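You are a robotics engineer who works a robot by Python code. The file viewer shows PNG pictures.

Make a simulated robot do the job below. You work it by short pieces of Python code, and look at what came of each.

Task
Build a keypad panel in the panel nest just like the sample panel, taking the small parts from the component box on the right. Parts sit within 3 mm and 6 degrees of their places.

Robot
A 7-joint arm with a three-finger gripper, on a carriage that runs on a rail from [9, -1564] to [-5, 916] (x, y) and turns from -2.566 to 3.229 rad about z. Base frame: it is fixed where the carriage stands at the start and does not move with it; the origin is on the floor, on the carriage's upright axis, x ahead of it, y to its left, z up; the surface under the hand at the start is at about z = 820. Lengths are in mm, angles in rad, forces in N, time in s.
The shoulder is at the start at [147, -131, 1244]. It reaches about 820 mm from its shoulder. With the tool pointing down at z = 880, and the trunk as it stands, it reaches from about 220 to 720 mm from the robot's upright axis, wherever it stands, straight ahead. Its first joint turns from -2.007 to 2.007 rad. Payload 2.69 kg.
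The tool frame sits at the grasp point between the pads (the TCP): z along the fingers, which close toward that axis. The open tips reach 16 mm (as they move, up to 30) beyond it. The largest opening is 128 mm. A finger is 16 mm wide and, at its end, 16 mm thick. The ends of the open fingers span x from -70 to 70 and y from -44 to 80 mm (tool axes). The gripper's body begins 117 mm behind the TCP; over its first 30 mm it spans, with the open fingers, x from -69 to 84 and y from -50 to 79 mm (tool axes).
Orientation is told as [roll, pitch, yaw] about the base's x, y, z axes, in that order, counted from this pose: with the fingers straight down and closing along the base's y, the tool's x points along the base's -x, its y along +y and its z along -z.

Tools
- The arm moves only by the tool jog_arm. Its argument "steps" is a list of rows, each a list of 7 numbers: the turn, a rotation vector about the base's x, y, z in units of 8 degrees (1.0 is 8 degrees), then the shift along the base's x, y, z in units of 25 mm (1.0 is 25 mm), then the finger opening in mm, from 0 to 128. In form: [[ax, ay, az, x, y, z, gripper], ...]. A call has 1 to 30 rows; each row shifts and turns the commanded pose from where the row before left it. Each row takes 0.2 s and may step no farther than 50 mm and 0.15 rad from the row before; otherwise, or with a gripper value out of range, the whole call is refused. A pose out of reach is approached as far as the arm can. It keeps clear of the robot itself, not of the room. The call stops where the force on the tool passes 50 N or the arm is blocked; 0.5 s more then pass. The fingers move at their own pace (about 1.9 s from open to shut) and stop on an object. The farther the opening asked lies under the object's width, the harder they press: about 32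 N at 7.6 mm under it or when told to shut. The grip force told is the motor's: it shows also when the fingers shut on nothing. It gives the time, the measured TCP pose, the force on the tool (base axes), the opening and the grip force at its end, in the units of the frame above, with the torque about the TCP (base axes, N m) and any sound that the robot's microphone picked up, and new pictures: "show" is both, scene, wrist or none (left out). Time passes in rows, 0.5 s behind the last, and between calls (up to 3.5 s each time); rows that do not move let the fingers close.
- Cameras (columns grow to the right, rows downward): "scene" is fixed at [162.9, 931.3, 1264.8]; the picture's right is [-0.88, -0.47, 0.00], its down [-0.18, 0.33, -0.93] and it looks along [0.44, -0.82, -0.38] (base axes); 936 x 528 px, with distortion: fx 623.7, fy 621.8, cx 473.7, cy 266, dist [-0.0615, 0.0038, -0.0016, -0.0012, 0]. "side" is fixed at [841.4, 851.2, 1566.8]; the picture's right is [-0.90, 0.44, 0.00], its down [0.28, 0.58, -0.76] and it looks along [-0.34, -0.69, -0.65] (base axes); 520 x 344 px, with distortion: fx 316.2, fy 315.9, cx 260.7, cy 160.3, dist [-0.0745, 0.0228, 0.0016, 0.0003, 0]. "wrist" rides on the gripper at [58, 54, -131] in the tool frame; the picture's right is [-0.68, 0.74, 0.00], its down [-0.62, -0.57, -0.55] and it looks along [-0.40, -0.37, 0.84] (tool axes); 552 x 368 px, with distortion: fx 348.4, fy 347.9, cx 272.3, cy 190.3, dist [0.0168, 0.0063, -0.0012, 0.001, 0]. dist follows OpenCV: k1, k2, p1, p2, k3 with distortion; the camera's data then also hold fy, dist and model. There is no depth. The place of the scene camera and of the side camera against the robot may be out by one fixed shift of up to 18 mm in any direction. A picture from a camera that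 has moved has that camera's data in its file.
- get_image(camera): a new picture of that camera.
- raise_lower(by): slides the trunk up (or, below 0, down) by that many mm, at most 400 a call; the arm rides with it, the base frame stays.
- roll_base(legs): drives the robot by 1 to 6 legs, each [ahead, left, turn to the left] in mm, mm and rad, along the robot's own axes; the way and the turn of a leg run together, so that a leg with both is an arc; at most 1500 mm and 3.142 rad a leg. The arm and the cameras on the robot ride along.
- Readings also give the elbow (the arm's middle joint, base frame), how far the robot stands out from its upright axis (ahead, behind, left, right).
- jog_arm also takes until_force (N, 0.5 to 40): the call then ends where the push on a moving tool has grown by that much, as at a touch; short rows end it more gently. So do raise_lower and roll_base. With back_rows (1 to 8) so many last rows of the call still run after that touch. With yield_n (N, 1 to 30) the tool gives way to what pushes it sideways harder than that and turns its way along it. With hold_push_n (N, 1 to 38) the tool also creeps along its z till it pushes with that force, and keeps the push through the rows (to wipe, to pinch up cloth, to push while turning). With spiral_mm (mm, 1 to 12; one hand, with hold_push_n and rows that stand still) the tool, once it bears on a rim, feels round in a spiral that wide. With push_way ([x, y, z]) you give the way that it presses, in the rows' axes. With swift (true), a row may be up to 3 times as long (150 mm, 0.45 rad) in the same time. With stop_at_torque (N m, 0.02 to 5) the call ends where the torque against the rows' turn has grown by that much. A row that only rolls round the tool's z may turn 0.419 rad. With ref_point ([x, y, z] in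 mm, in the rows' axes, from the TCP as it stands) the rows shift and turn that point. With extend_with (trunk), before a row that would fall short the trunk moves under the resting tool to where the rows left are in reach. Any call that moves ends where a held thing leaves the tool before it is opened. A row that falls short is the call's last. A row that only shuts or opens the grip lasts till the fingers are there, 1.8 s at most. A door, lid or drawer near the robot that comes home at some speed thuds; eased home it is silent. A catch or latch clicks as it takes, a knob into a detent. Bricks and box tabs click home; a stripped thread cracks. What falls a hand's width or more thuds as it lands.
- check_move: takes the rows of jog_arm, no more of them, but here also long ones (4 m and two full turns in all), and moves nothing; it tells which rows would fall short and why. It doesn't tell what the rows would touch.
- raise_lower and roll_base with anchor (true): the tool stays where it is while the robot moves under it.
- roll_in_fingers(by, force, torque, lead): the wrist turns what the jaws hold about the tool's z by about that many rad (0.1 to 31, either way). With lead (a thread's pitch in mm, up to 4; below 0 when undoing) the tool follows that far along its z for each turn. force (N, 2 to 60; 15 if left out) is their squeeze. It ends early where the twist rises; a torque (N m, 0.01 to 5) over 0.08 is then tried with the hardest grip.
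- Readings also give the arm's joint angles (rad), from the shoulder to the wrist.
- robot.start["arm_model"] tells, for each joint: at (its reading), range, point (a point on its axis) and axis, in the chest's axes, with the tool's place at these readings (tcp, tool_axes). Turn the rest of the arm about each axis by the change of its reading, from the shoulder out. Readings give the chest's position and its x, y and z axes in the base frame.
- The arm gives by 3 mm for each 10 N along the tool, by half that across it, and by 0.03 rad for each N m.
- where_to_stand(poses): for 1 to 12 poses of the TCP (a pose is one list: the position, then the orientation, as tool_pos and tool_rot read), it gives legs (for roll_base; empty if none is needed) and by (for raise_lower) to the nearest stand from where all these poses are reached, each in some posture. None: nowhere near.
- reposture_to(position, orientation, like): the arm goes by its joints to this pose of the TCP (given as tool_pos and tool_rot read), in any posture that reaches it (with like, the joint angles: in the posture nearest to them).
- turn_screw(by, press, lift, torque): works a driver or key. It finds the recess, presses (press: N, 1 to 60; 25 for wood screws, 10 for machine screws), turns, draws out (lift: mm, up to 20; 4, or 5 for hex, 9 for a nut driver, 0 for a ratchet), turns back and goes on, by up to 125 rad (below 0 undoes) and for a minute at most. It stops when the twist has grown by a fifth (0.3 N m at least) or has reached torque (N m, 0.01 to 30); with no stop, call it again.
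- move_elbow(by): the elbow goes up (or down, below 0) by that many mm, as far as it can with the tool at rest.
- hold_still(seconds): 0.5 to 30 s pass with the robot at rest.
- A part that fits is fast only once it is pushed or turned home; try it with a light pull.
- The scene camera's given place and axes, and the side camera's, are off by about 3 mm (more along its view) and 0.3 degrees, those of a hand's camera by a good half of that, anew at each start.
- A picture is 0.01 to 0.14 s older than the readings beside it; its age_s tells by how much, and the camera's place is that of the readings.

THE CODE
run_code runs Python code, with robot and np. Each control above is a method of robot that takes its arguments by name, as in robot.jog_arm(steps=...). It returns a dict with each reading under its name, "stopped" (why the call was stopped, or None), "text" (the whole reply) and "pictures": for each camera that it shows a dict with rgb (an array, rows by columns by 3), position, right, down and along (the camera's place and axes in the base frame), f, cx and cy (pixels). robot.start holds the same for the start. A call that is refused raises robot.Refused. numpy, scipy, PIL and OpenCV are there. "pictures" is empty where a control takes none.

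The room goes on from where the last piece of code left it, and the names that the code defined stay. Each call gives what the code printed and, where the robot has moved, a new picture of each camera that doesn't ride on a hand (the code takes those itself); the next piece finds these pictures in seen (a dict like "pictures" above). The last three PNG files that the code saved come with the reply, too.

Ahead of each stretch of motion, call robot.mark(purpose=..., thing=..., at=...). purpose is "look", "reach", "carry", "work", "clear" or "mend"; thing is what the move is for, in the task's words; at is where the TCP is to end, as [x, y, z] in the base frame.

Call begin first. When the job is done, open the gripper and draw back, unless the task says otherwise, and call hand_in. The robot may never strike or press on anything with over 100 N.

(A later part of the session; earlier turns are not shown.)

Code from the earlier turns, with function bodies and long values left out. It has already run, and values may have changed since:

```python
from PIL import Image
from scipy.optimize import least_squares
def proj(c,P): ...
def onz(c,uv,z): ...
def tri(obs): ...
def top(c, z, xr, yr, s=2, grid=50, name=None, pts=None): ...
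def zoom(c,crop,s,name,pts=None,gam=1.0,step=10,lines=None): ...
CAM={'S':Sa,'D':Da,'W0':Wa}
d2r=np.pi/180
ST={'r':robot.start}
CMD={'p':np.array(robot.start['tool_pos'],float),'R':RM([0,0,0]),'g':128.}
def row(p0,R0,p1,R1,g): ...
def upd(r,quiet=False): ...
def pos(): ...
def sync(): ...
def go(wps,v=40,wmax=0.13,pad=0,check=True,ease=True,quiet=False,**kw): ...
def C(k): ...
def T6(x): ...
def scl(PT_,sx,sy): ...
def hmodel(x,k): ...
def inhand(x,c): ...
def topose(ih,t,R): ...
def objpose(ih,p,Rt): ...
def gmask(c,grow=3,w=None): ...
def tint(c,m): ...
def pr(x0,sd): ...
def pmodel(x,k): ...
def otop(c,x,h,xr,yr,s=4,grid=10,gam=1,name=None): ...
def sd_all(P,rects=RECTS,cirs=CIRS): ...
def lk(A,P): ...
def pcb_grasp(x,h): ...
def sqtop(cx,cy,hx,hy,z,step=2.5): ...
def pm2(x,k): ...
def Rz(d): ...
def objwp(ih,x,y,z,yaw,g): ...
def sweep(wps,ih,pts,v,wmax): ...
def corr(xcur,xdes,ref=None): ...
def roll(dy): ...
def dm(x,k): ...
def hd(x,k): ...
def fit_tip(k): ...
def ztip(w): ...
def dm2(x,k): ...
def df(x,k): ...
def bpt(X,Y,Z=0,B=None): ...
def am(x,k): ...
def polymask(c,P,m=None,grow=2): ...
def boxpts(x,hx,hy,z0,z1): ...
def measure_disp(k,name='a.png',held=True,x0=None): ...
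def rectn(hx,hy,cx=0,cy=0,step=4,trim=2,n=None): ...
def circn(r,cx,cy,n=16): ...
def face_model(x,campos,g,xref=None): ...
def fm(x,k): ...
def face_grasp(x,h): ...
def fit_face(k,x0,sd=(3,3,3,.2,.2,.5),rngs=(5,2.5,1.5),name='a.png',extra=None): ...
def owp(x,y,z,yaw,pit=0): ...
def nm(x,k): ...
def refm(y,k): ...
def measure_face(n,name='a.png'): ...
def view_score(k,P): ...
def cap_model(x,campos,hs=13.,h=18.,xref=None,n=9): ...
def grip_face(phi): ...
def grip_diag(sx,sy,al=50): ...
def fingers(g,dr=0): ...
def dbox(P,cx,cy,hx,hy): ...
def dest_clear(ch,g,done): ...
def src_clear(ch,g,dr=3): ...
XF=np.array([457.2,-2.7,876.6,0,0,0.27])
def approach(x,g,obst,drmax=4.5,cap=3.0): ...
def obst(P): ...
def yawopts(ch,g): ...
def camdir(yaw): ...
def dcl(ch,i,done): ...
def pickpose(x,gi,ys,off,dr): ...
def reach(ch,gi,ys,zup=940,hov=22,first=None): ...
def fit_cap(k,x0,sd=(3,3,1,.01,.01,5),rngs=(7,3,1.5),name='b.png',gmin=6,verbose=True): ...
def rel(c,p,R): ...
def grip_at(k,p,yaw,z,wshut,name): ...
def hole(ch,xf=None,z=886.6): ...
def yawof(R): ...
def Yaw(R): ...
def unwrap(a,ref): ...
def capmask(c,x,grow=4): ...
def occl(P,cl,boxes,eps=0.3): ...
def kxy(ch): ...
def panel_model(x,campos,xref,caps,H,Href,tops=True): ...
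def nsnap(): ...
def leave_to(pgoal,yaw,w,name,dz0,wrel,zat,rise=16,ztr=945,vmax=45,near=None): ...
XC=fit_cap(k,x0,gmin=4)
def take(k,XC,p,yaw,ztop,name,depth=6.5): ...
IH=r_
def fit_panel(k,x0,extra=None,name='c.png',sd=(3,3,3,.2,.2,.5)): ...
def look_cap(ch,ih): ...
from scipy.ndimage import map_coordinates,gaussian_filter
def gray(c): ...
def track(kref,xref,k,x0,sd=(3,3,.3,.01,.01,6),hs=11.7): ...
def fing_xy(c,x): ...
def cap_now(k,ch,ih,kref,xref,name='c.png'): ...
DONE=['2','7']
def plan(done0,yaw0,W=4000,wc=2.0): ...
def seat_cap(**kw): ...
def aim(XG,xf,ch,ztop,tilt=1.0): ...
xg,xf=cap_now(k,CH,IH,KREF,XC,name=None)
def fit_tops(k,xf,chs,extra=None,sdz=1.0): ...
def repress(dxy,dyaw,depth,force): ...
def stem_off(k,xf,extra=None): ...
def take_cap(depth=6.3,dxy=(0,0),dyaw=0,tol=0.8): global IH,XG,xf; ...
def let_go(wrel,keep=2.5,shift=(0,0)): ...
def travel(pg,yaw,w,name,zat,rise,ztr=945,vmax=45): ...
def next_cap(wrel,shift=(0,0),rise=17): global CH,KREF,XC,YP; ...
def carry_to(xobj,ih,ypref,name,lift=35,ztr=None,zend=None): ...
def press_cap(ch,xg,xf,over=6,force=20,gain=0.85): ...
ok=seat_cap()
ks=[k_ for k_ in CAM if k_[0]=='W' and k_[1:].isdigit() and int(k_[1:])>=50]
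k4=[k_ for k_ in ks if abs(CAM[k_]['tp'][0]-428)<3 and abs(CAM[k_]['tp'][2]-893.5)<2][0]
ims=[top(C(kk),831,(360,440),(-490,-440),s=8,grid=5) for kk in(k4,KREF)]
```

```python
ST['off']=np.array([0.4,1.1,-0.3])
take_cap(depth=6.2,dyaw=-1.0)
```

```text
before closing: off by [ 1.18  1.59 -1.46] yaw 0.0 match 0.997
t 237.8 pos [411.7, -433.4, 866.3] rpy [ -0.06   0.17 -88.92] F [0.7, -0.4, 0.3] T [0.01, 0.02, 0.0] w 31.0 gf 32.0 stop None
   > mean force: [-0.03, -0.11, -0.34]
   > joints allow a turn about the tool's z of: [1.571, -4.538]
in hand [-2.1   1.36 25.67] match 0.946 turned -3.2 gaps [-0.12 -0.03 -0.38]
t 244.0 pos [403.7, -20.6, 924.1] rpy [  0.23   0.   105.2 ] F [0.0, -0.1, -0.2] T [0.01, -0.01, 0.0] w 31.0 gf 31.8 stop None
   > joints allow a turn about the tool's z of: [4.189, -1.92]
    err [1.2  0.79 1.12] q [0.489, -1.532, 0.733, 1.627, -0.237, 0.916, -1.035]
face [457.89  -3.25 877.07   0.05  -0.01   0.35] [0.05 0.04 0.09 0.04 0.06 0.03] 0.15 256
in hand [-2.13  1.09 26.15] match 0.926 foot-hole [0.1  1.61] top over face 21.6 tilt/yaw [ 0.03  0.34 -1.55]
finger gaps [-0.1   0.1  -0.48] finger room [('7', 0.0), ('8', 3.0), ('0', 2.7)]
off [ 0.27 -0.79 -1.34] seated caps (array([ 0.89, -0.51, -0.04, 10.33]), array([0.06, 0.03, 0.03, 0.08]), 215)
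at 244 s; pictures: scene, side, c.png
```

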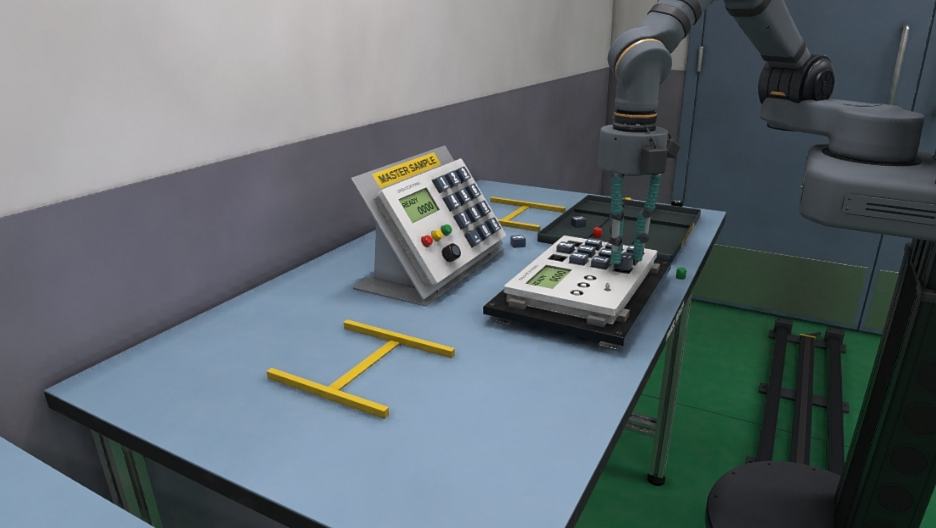

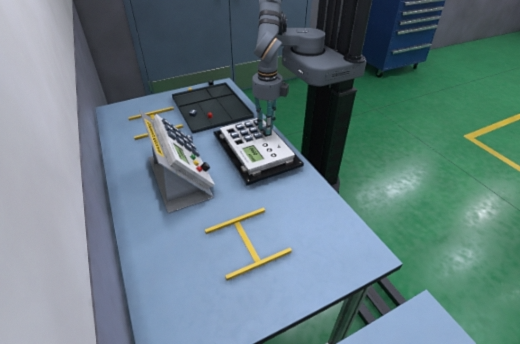

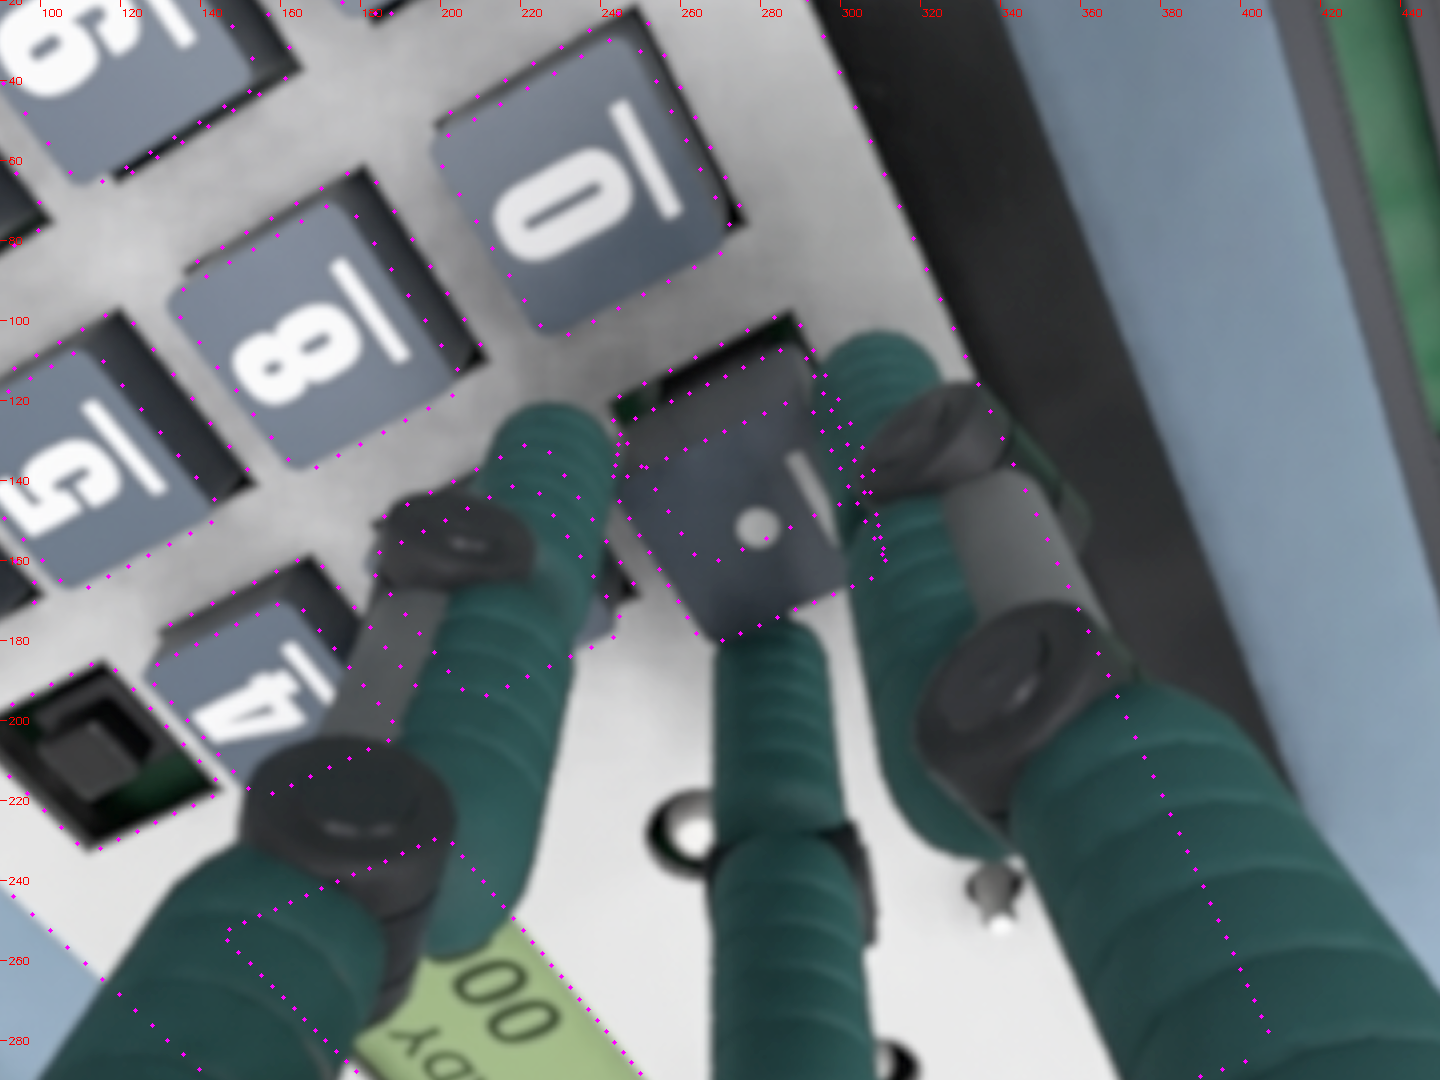

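```python
def track2(kref,xref,k,x0,sd=(3,3,.3,.01,.01,6),hs=11.7):
    g=np.arange(-hs,hs+.01,.45);A,B=np.meshgrid(g,g);Q=np.c_[A.ravel(),B.ravel(),0*A.ravel()]
    cr,c=C(kref),C(k);Ir,I=np.log(gray(cr)+3),np.log(gray(c)+3);x=np.array(x0,float);x0=x.copy();sd=np.array(sd)
    def uv(c,x): t,R=T6(x);return proj(c,Q@R.T+t)
    def free(c,x): u=uv(c,x).round().astype(int);return ~gmask(c,2)[u[:,1],u[:,0]]
    W=(free(c,x)&free(cr,xref)).reshape(A.shape).astype(float)
    def samp(c,I,x):
        u=uv(c,x);v=map_coordinates(I,[u[:,1],u[:,0]],order=3,mode='nearest').reshape(A.shape)
        nb=lambda s:gaussian_filter(v*W,s)/(gaussian_filter(W,s)+1e-6)
        v=(nb(s_)-nb(6))[W>0];return v/v.std()
    for s_ in(2.5,1.2,.7):
        T=samp(cr,Ir,xref);s=least_squares(lambda z:np.r_[(samp(c,I,z)-T)/1.5,(z-x0)/sd],x,x_scale=np.minimum(sd,1));x=s.x
    return x,np.corrcoef(samp(c,I,x),T)[0,1]
n=ST['n']
for kk in('W%d'%(n-3),'W%d'%(n-2),'W%d'%(n-1)):
    c=C(kk);x0=objpose((np.r_[IH[0][:2],24.5],IH[1]),c['P'],c['R'])
    if kk=='W%d'%(n-3): x0[5]=XC[5]
    x,q=track2(KREF,XC,kk,x0,sd=(3,3,2,.01,.01,6));ih=inhand(x,c);print(kk,ih[0],'%.2f'%np.degrees(np.arctan2(ih[1][1,0],ih[1][0,0])),'%.3f'%q,dbox(fing_xy(c,x),0,0,13,13)-8)
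    x=fit_cap(kk,x,sd=(2,2,.8,.01,.01,3),rngs=(1.8,1.3),gmin=3,name='b.png',verbose=False);ih=inhand(x,c);print('  edges',ih[0],'%.2f'%np.degrees(np.arctan2(ih[1][1,0],ih[1][0,0])))
```

```text
W90 [-0.66  2.95 25.83] -78.77 0.995 [3.73 5.72 4.05]
  edges [-0.46  3.09 25.24] -78.53
W91 [-2.05  1.56 25.2 ] -75.98 0.980 [-0.22 -0.03 -0.32]
  edges [-1.9   1.33 25.33] -75.85
W92 [-2.1   1.24 25.76] -74.28 0.945 [-0.14  0.09 -0.44]
  edges [-1.92  1.45 25.49] -75.95
at 244 s; pictures: b.png
```

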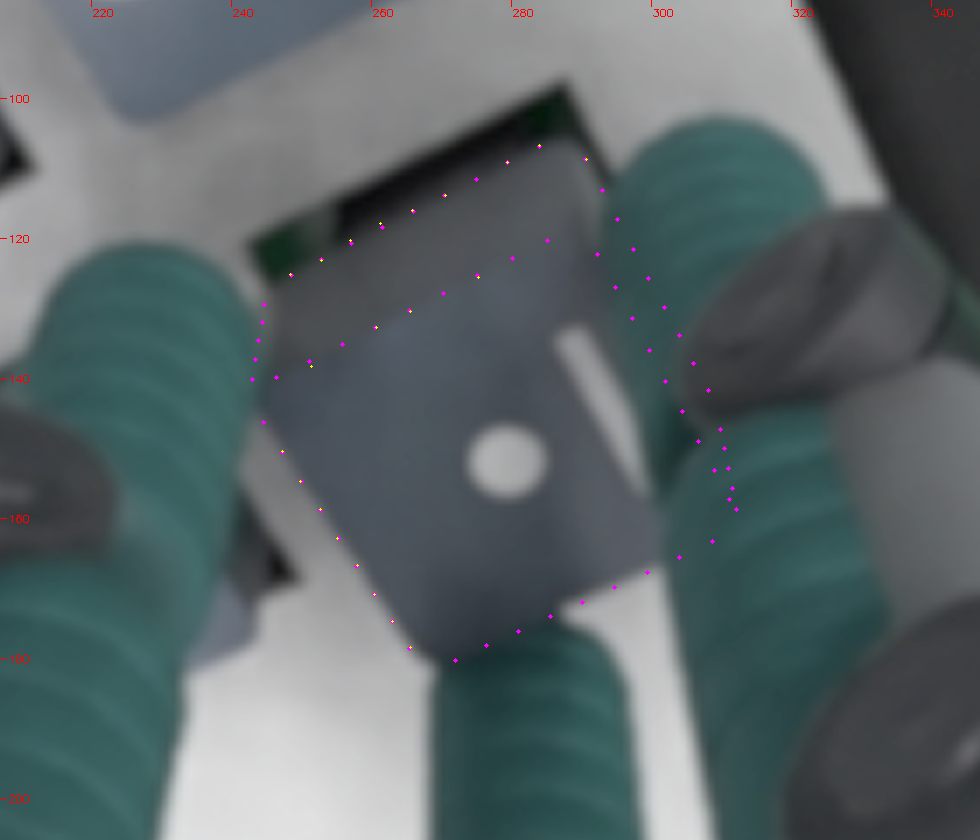

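```python
c=C('W92');XG=x.copy();IH=inhand(XG,c);t,R=T6(XG);print((t+R@[0,0,-18]-hole('.',xf)[:3])[:2],XG[3:]-xf[3:],XG[2]-xf[2])
ST['bias']=(0.55,-0.5,-0.5)
r=press_cap(CH,XG,xf);k=nsnap();c=C(k);xg=objpose(IH,c['P'],c['R']);x2=fit_panel(k,XF,extra=capmask(c,xg))
print('top over face',xg[2]-x2[2],xg[:2]-hole('.',x2)[:2],xg[3:]-x2[3:])
if 'snap' in r['text'] and xg[2]-x2[2]<11.5:
    DONE.append(CH);ST['off']=np.array([0.3,0.3,-0.7]);next_cap(34.8)
```

```text
[-0.19  1.31] [0.03 0.34 0.77] 22.23112131846085
correction [ 0.39 -1.54 -0.29]
t 246.3 pos [405.1, -20.9, 918.6] rpy [ -0.69   0.4  104.16] F [-0.4, 0.9, 2.8] T [0.02, -0.03, 0.06] w 31.0 gf 32.0 stop stopped in row 9: the force on the tool changed by as much as was asked; the commanded pose now lies on the row's line, as far along as the tool got
   > joints allow a turn about the tool's z of: [4.014, -1.92]
   > stopped in row 9: the force on the tool changed by as much as was asked; the commanded pose now lies on the row's line, as far along as the tool got
face [458.07  -3.09 876.77   0.06   0.     0.33] [0.05 0.04 0.1  0.04 0.06 0.03] 0.17 245
top over face 16.371268490048692 [1.88 1.04] [-0.19 -0.57 -0.24]
at 246 s; pictures: scene, side, c.png
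```

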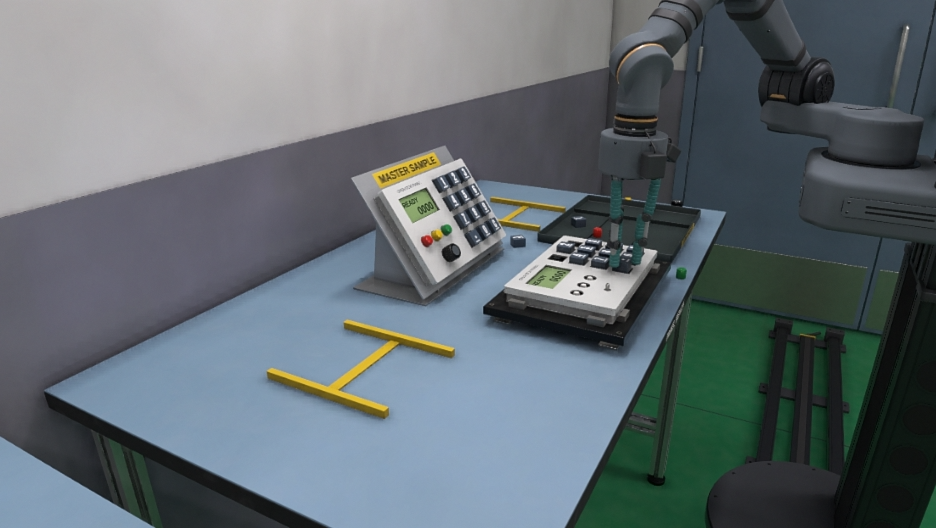

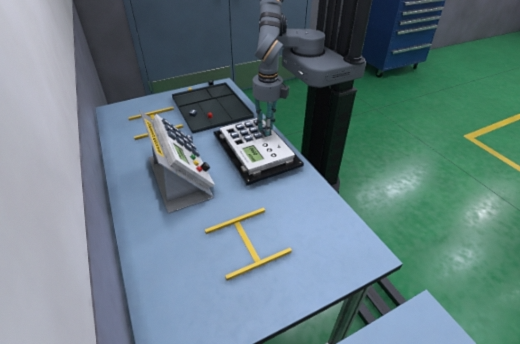

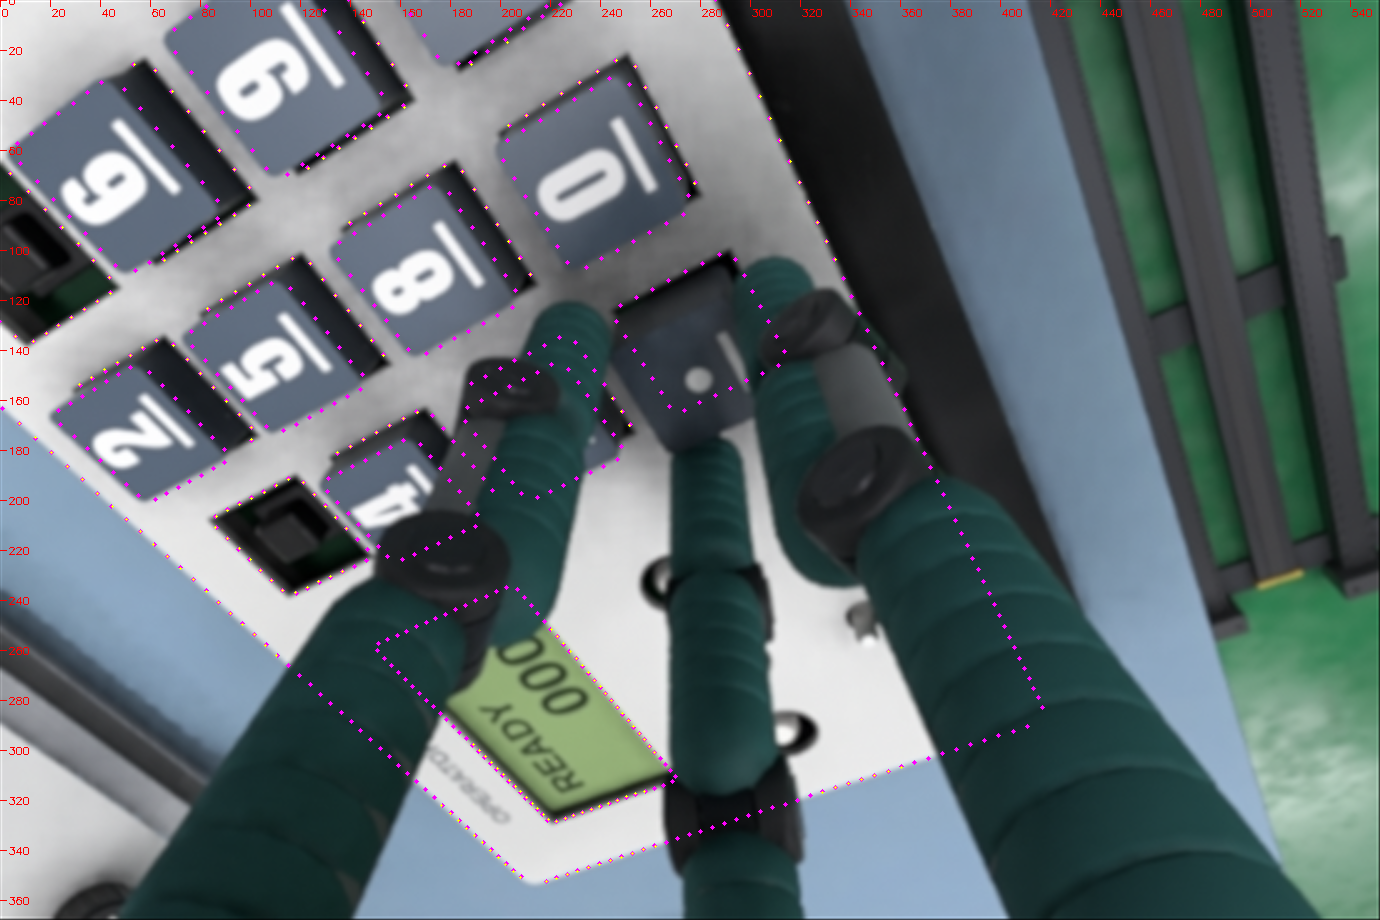

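```python
robot.mark(purpose='mend',thing='keycap .',at=(pos()+[-1.2,-1,0]).tolist())
p1=CMD['p']+[-1.2,-1.0,1.6]
r=go([(p1,None,None)],v=3,ease=False)
k=nsnap();c=C(k);x0=objpose((np.r_[IH[0][:2],24.2],IH[1]),c['P'],c['R']);xg=fit_cap(k,x0,sd=(2,2,.2,.01,.01,2),rngs=(1.8,1.3),gmin=3,name='b.png');x2=fit_panel(k,XF,extra=capmask(c,xg),name=None)
t,R=T6(xg);print(inhand(xg,c)[0],'top over face',xg[2]-x2[2],'foot-hole',(t+R@[0,0,-18]-hole('.',x2)[:3])[:2],xg[3:]-x2[3:],stem_off(k,x2,capmask(c,xg)))
```

```text
t 246.9 pos [402.2, -23.0, 920.7] rpy [ -0.11   0.57 103.65] F [0.1, 0.0, 1.0] T [0.0, 0.01, -0.01] w 31.0 gf 32.0 stop None
   > joints allow a turn about the tool's z of: [4.014, -1.92]
    err [0.51 0.93 3.11] [-0.5   0.09 -0.  ] q [0.499, -1.552, 0.733, 1.627, -0.253, 0.92, -0.991] chest z 1150.4
cap [399.2  -22.31 896.08  -0.39  -0.1   -0.27] sd [0.11 0.1  0.2  0.01 0.01 0.51] med 0.11 n 29
face [457.37  -3.26 877.55  -0.02   0.04   0.28] [0.07 0.05 0.11 0.04 0.06 0.03] 0.19 252
[-1.43  1.83 24.21] top over face 18.525061558596576 foot-hole [-1.23 -1.49] [-0.37 -0.14 -0.55] (array([ 0.95, -0.49, -0.05, 10.25]), array([0.06, 0.03, 0.03, 0.09]), 220)
at 247 s; pictures: scene, side, b.png
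```

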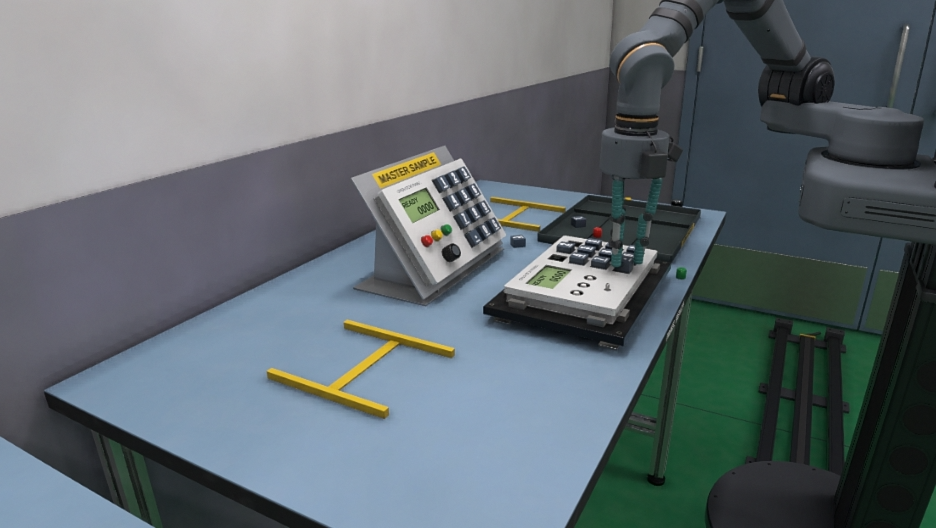

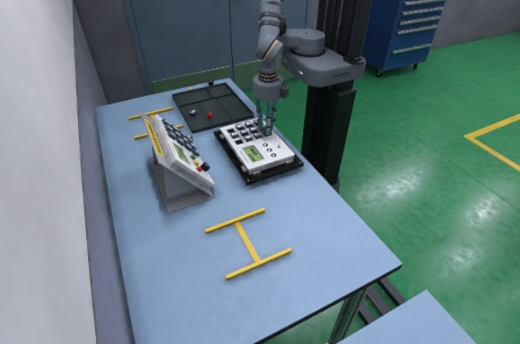

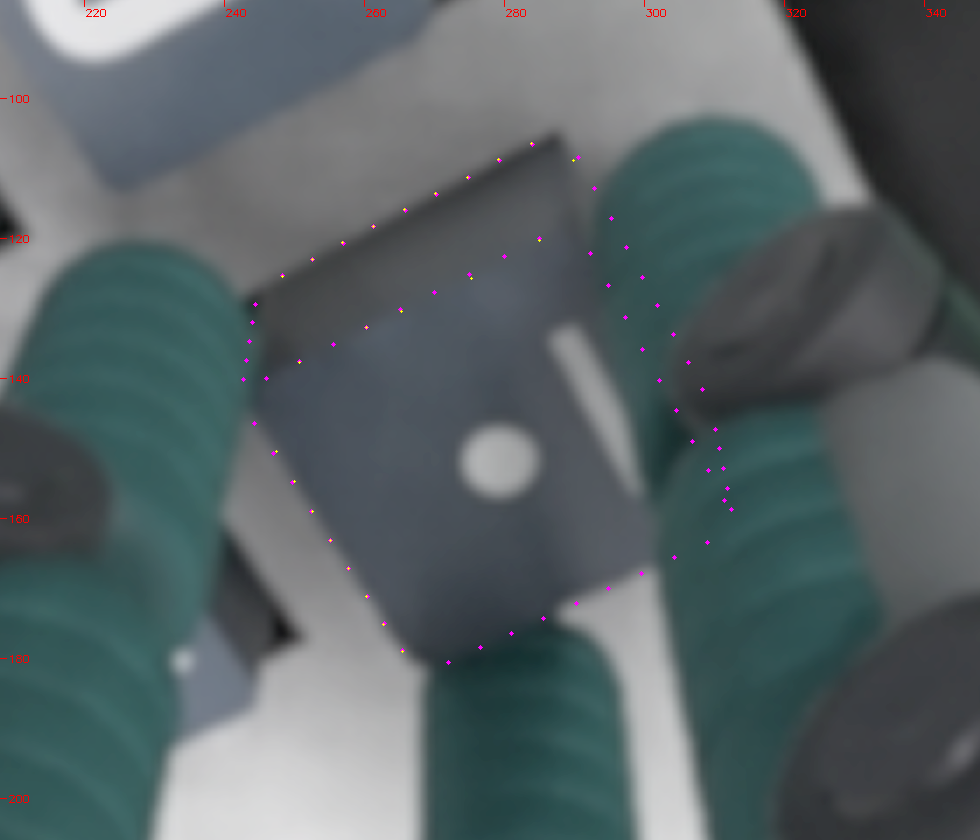

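```python
def repress(dxy,dyaw,depth,force,dz=0.):
    p1=CMD['p']+[dxy[0],dxy[1],dz];R1=Rz(dyaw)@CMD['R'];pe=p1-[0,0,depth]
    robot.mark(purpose='work',thing=ST['held'],at=(pos()-[0,0,7]).tolist())
    n=int(np.ceil((depth-1)/2.3));rows=[row(CMD['p'],CMD['R'],p1,R1,CMD['g']),[0,0,0,0,0,-1/25,CMD['g']]]+[[0,0,0,0,0,-(depth-1)/n/25,CMD['g']]]*n
    r=upd(robot.jog_arm(steps=rows,until_force=force));CMD['p'],CMD['R']=pe,R1
    if r['stopped']: CMD['p']=np.r_[pe[:2],pos()[2]+ST['off'][2]-max(r['force'][2],0)/2.2]
    return r
r=repress((0.8,0.3),0,15,20)
k=nsnap();c=C(k);x0=objpose((np.r_[IH[0][:2],24.2],IH[1]),c['P'],c['R']);xg=fit_cap(k,x0,sd=(2,2,.2,.01,.01,2),rngs=(1.8,1.3),gmin=3,name='b.png');x2=fit_panel(k,XF,extra=capmask(c,xg),name=None)
t,R=T6(xg);print(inhand(xg,c)[0],'top over face',xg[2]-x2[2],'foot-hole',(t+R@[0,0,-18]-hole('.',x2)[:3])[:2],xg[3:]-x2[3:])
```

```text
t 249.0 pos [403.0, -23.2, 917.3] rpy [ -0.23   0.52 103.88] F [-0.1, 0.7, -0.2] T [-0.05, -0.02, 0.02] w 31.0 gf 31.5 stop stopped in row 8: the force on the tool changed by as much as was asked; the commanded pose now lies on the row's line, as far along as the tool got
   > joints allow a turn about the tool's z of: [4.014, -1.92]
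   > stopped in row 8: the force on the tool changed by as much as was asked; the commanded pose now lies on the row's line, as far along as the tool got
cap [401.01 -22.12 893.39  -0.34  -0.21  -0.36] sd [0.11 0.1  0.2  0.01 0.01 0.52] med 0.08 n 28
face [457.63  -3.33 876.01  -0.07   0.06   0.38] [0.06 0.05 0.1  0.04 0.06 0.03] 0.18 251
[-1.55  1.82 24.21] top over face 17.377258274283008 foot-hole [ 0.34 -1.13] [-0.27 -0.28 -0.74]
at 249 s; pictures: scene, side, b.png
```

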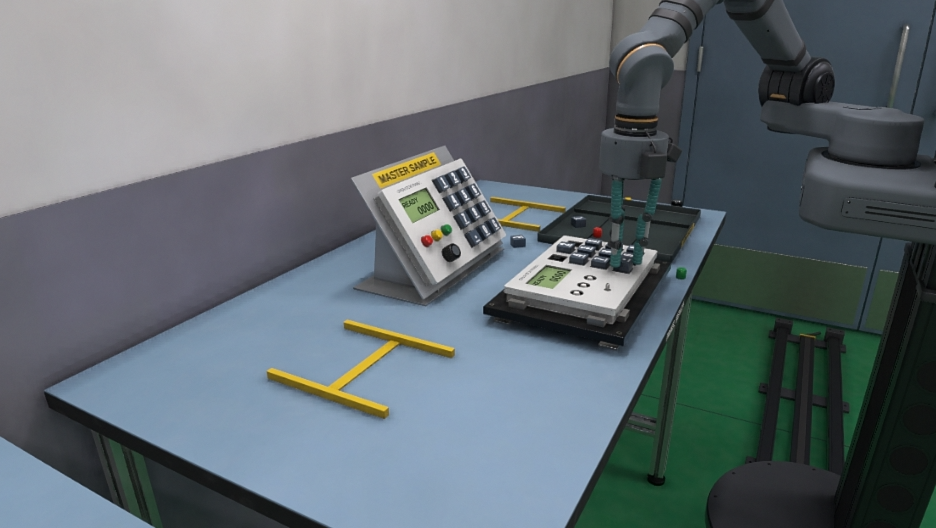

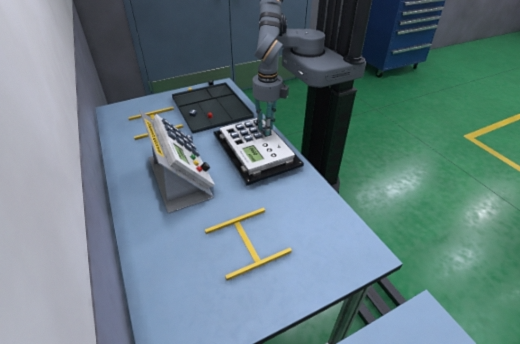

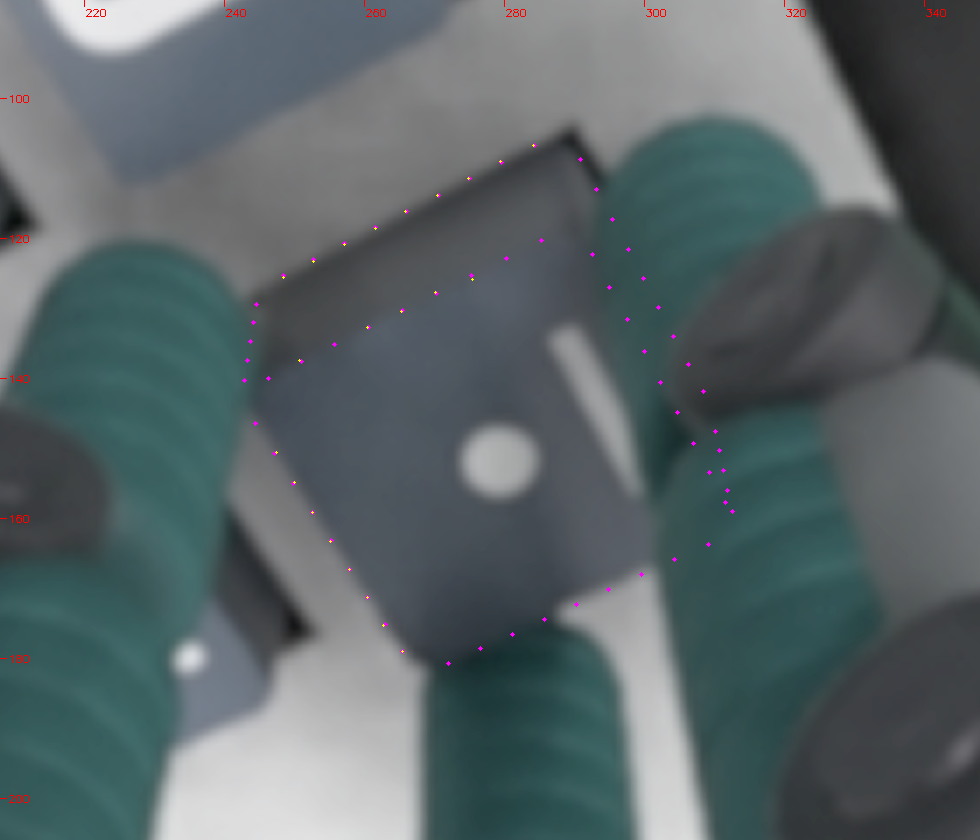

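```python
robot.mark(purpose='work',thing='keycap .',at=(pos()-[0,0,7]).tolist())
r=go([(CMD['p']+[0.1,0.55,0.2],None,None)],v=3,ease=False)
z0=pos()[2]
r=upd(robot.jog_arm(steps=[[0,0,0,0,0,0,CMD['g']]]*8,hold_push_n=15,spiral_mm=1.5));print(r['text'][-500:])
k=nsnap();c=C(k);x0=objpose((np.r_[IH[0][:2],24.0],IH[1]),c['P'],c['R']);xg=fit_cap(k,x0,sd=(2,2,.2,.01,.01,2),rngs=(1.8,1.3),gmin=3,name='b.png');x2=fit_panel(k,XF,extra=capmask(c,xg),name=None)
t,R=T6(xg);print(inhand(xg,c)[0],'top over face',xg[2]-x2[2],'foot-hole',(t+R@[0,0,-18]-hole('.',x2)[:3])[:2],xg[3:]-x2[3:])
```

```text
t 249.4 pos [402.9, -23.4, 917.4] rpy [ -0.29   0.34 103.82] F [-0.2, 2.9, -0.9] T [0.13, 0.05, 0.04] w 31.0 gf 31.5 stop None
   > joints allow a turn about the tool's z of: [4.014, -1.92]
    err [ 0.31 -0.32  1.24] [-0.23 -0.02  0.17] q [0.501, -1.55, 0.733, 1.632, -0.246, 0.906, -0.995] chest z 1150.5
t 251.9 pos [403.7, -20.8, 911.7] rpy [  0.92   0.8  104.11] F [-0.4, 0.0, 2.5] T [0.04, -0.01, 0.01] w 31.6 gf 31.9 stop stopped in row 8: it sank and bears again, or is held from two sides; the commanded pose is now the measured one
   > mean force: [0.64, 2.2, 6.09]
   > joints allow a turn about the tool's z of: [4.014, -1.92]
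   > the tool went since the first touch: [0.6, 0.7, -0.9]
   > heard: snap
   > stopped in row 8: it sank and bears again, or is held from two sides; the commanded pose is now the measured one
1335.5]
joints allow a turn about the tool's z of: [4.014, -1.92]
the tool went since the first touch: [0.6, 0.7, -0.9]
trunk travel left (down, up): [-767.0, 223.0]
robot x, y, heading: [-0.5, -300.9, -0.004]
stands out: [465.0, 218.0, 1426.0, 1475.0]
chest position: [1.5, -298.6, 1150.3]
chest axes: [[1.0, 0.0004, 0.0004], [-0.0004, 1.0, 0.0002], [-0.0004, -0.0002, 1.0]]
heard: snap
stopped in row 8: it sank and bears again, or is held from two sides; the commanded pose is now the measured one
cap [400.87 -20.96 887.91  -0.91   0.76   0.15] sd [0.12 0.12 0.2  0.01 0.01 0.73] med 0.13 n 23
face [457.2   -2.3  876.86  -0.04  -0.01   0.42] [0.05 0.04 0.08 0.03 0.06 0.03] 0.14 239
[-1.32  1.8  24.01] top over face 11.048852342830173 foot-hole [ 0.3  -1.13] [-0.87  0.77 -0.27]
at 252 s; pictures: scene, side, b.png
```

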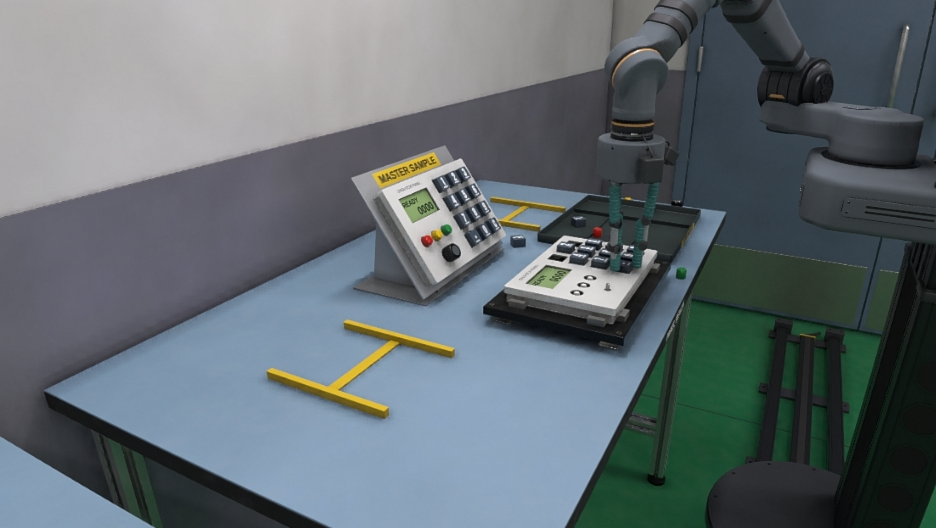

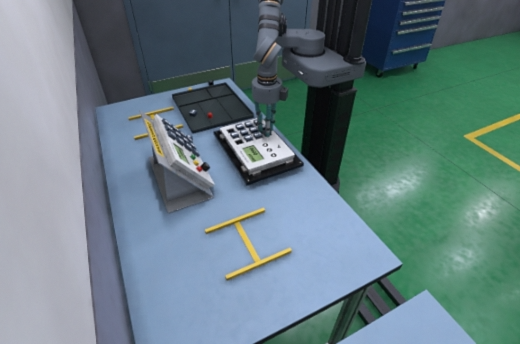

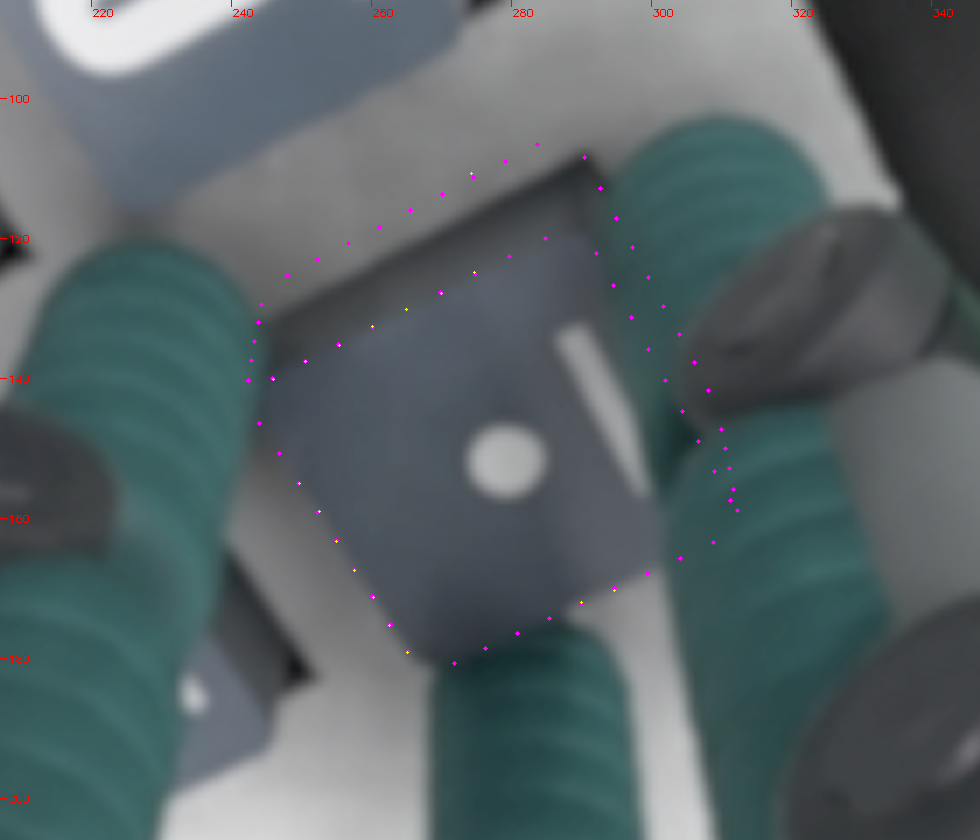

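```python
DONE.append('.');sync();c=C(k);ST['off']=CMD['p']-(c['P']-(x2[:3]-XF[:3]));print(ST['off'])
next_cap(35.2,shift=(-0.2,-0.2))
```

```text
[0.48 0.96 0.05]
t 253.4 pos [403.2, -21.4, 913.4] rpy [  0.92   0.8  104.11] F [-0.5, -0.1, 1.0] T [0.0, -0.01, 0.02] w 35.0 gf 0.0 stop None
   > joints allow a turn about the tool's z of: [4.189, -1.92]
t 255.8 pos [663.0, -189.3, 888.8] rpy [-0.06 -0.46 86.17] F [-0.4, 0.5, -0.8] T [-0.03, -0.02, 0.03] w 40.8 gf 0.0 stop None
   > joints allow a turn about the tool's z of: [4.363, -1.396]
    err [ 0.55 -2.96 -0.45] [ 0.45 -0.09  0.01] q [0.372, -0.719, 1.052, 1.079, -0.316, 1.182, -1.484] chest z 1150.5
cap [ 664.32 -186.29  837.47   -0.     -0.     43.44] sd [0.17 0.17 0.56 0.01 0.01 0.38] med 0.16 n 58
moved [-0.32  0.66  0.47 -0.   -0.   -0.38]
at 256 s; pictures: scene, side, a.png, b.png
```

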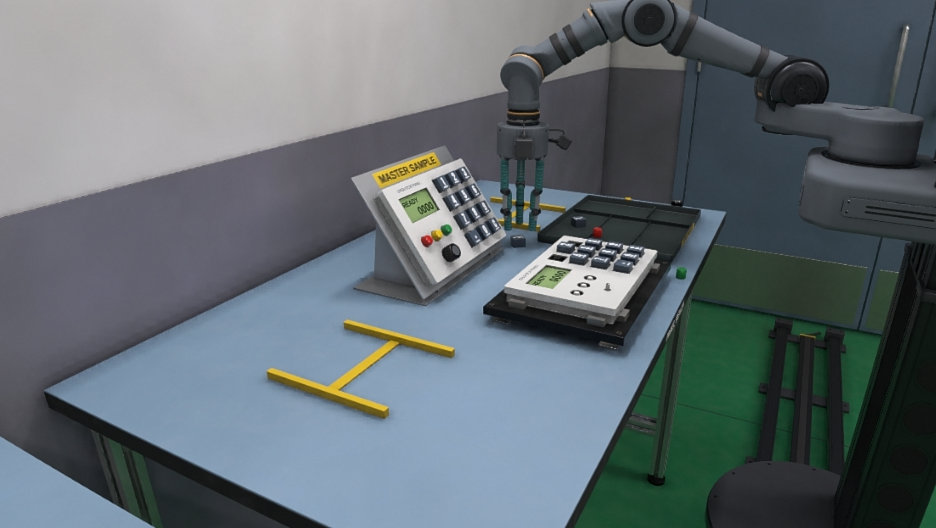

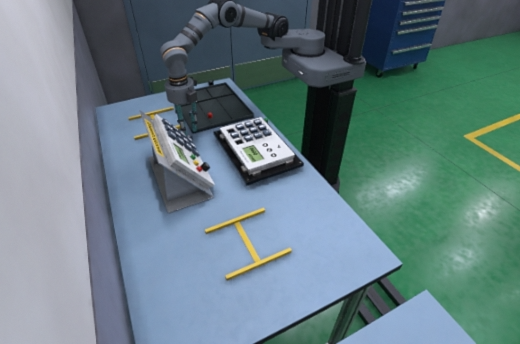

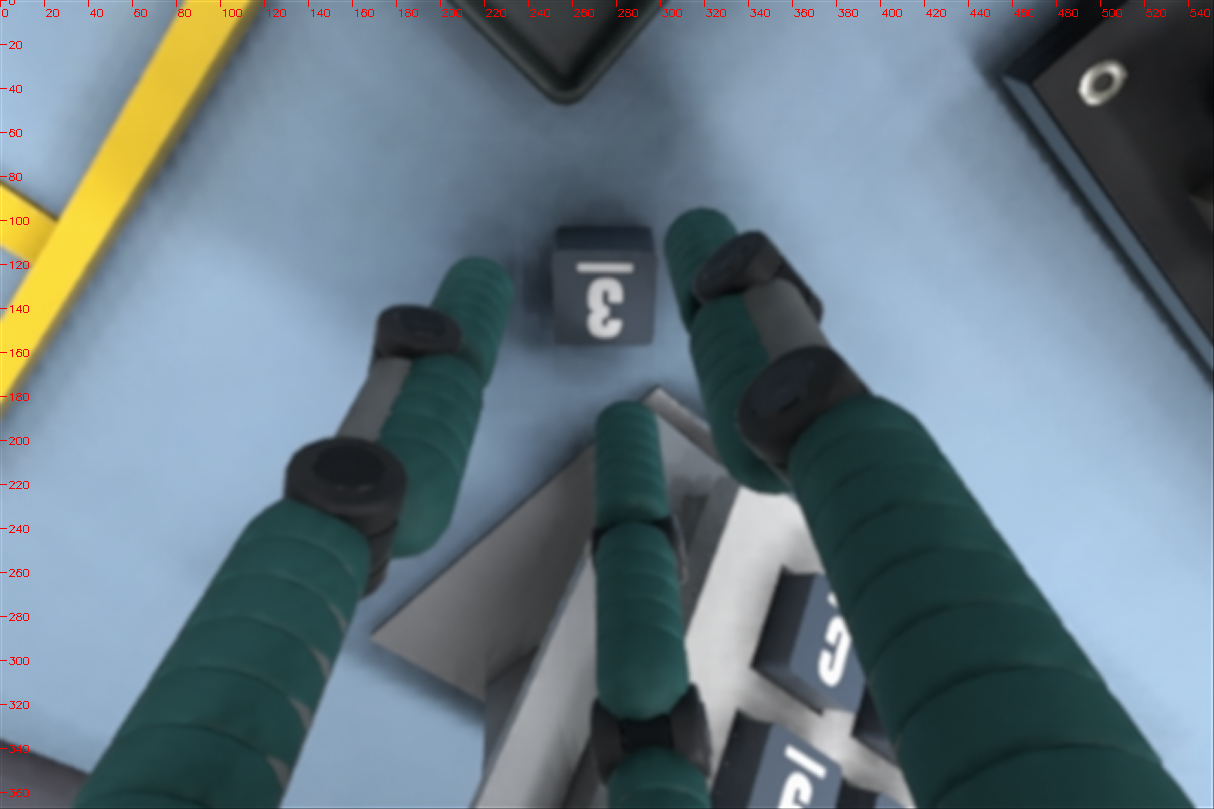

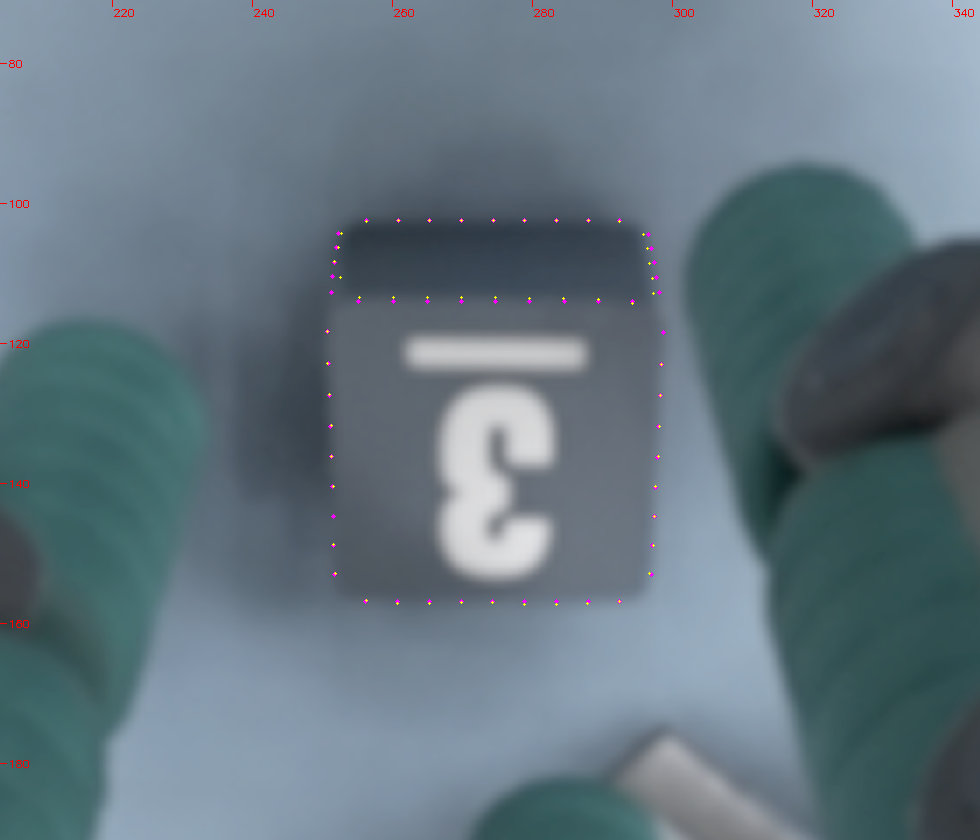

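```python
c=C(KREF);cs=[onz(c,np.array([[299,176.]]),z) for z in(822,828,834)];print(cs)
cu=ST['cur'];p,yaw,w=pickpose(XC,cu['gi'],cu['ys'],cu['off'],cu['dr']);a=(yaw-1+90+240)*d2r;F=p+(w/2+8)*np.array([np.cos(a),np.sin(a)]);room=min(np.hypot(*(F-q[:2]))-8 for q in cs);print(F,room)
assert room>2.5
ST['off']=np.array([0.5,1.2,0.])
take_cap(depth=6.3,dyaw=-1.0,tol=1.0)
```

```text
[array([ 678.71, -150.06,  822.  ]), array([ 676.47, -152.99,  828.  ]), array([ 674.23, -155.92,  834.  ])]
[ 677.92 -163.57] 0.4974260976949765
Traceback (most recent call last):
  File "code124", line 3, in <module>
    assert room>2.5
           ^^^^^^^^
AssertionError
at 256 s; pictures: none, as the robot has not moved
```

```python
a=zoom(CAM['W44'],(230,220,290,270),14,None,gam=.7);b=zoom(CAM[KREF],(275,160,335,210),14,None,gam=.7)
Image.fromarray(np.hstack([a,b])).save('a.png')
zoom(CAM['W46'],(430,190,510,260),10,'b.png',gam=.7);
```

```text
at 256 s; pictures: a.png, b.png
```

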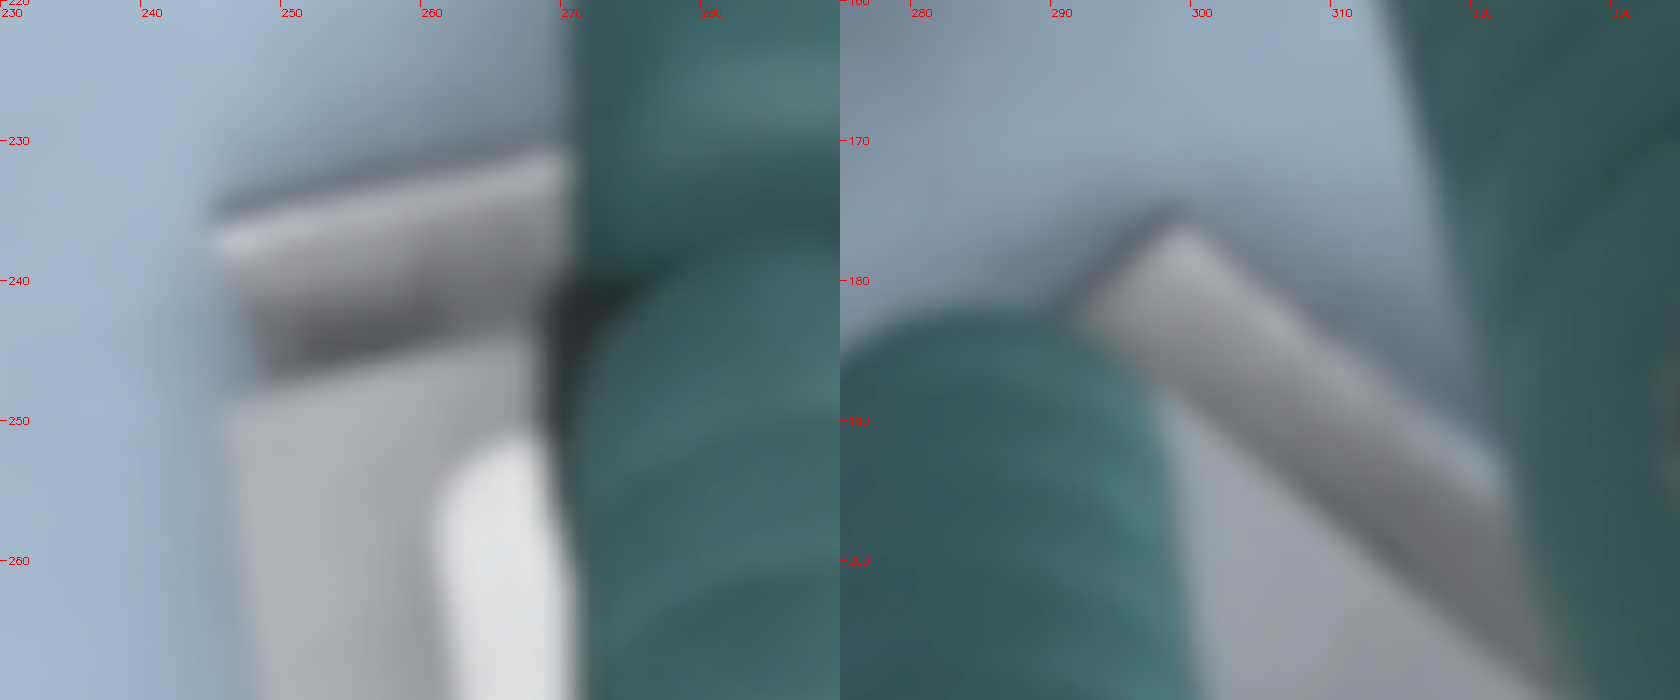

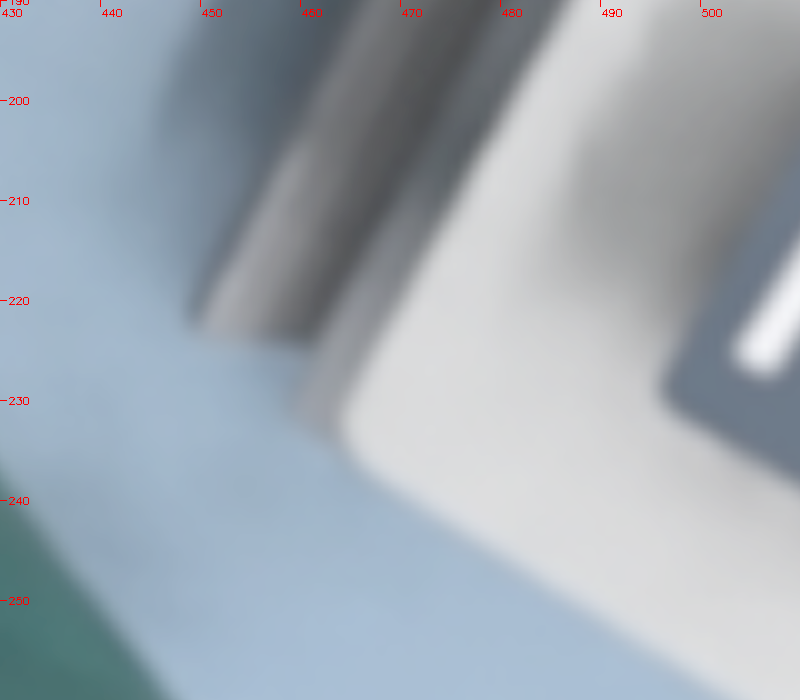

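```python
P1,e1=tri([(C('W44'),(244.8,235.8)),(C(KREF),(299,175.2)),(C('W46'),(449.5,222.5))]);print(P1,e1)
P2,e2=tri([(C('W44'),(245.5,248.7)),(C('W46'),(459.5,231))]);print(P2,e2,np.hypot(*(F-P2[:2]))-8)
```

```text
[ 678.87 -150.16  821.26] [array([ 0.52, -0.94]), array([-0.36,  0.28]), array([0.12, 0.7 ])]
[ 684.32 -151.19  829.79] [array([-0.03, -0.39]), array([0.33, 0.2 ])] 5.942550280134219
at 256 s; pictures: none, as the robot has not moved
```

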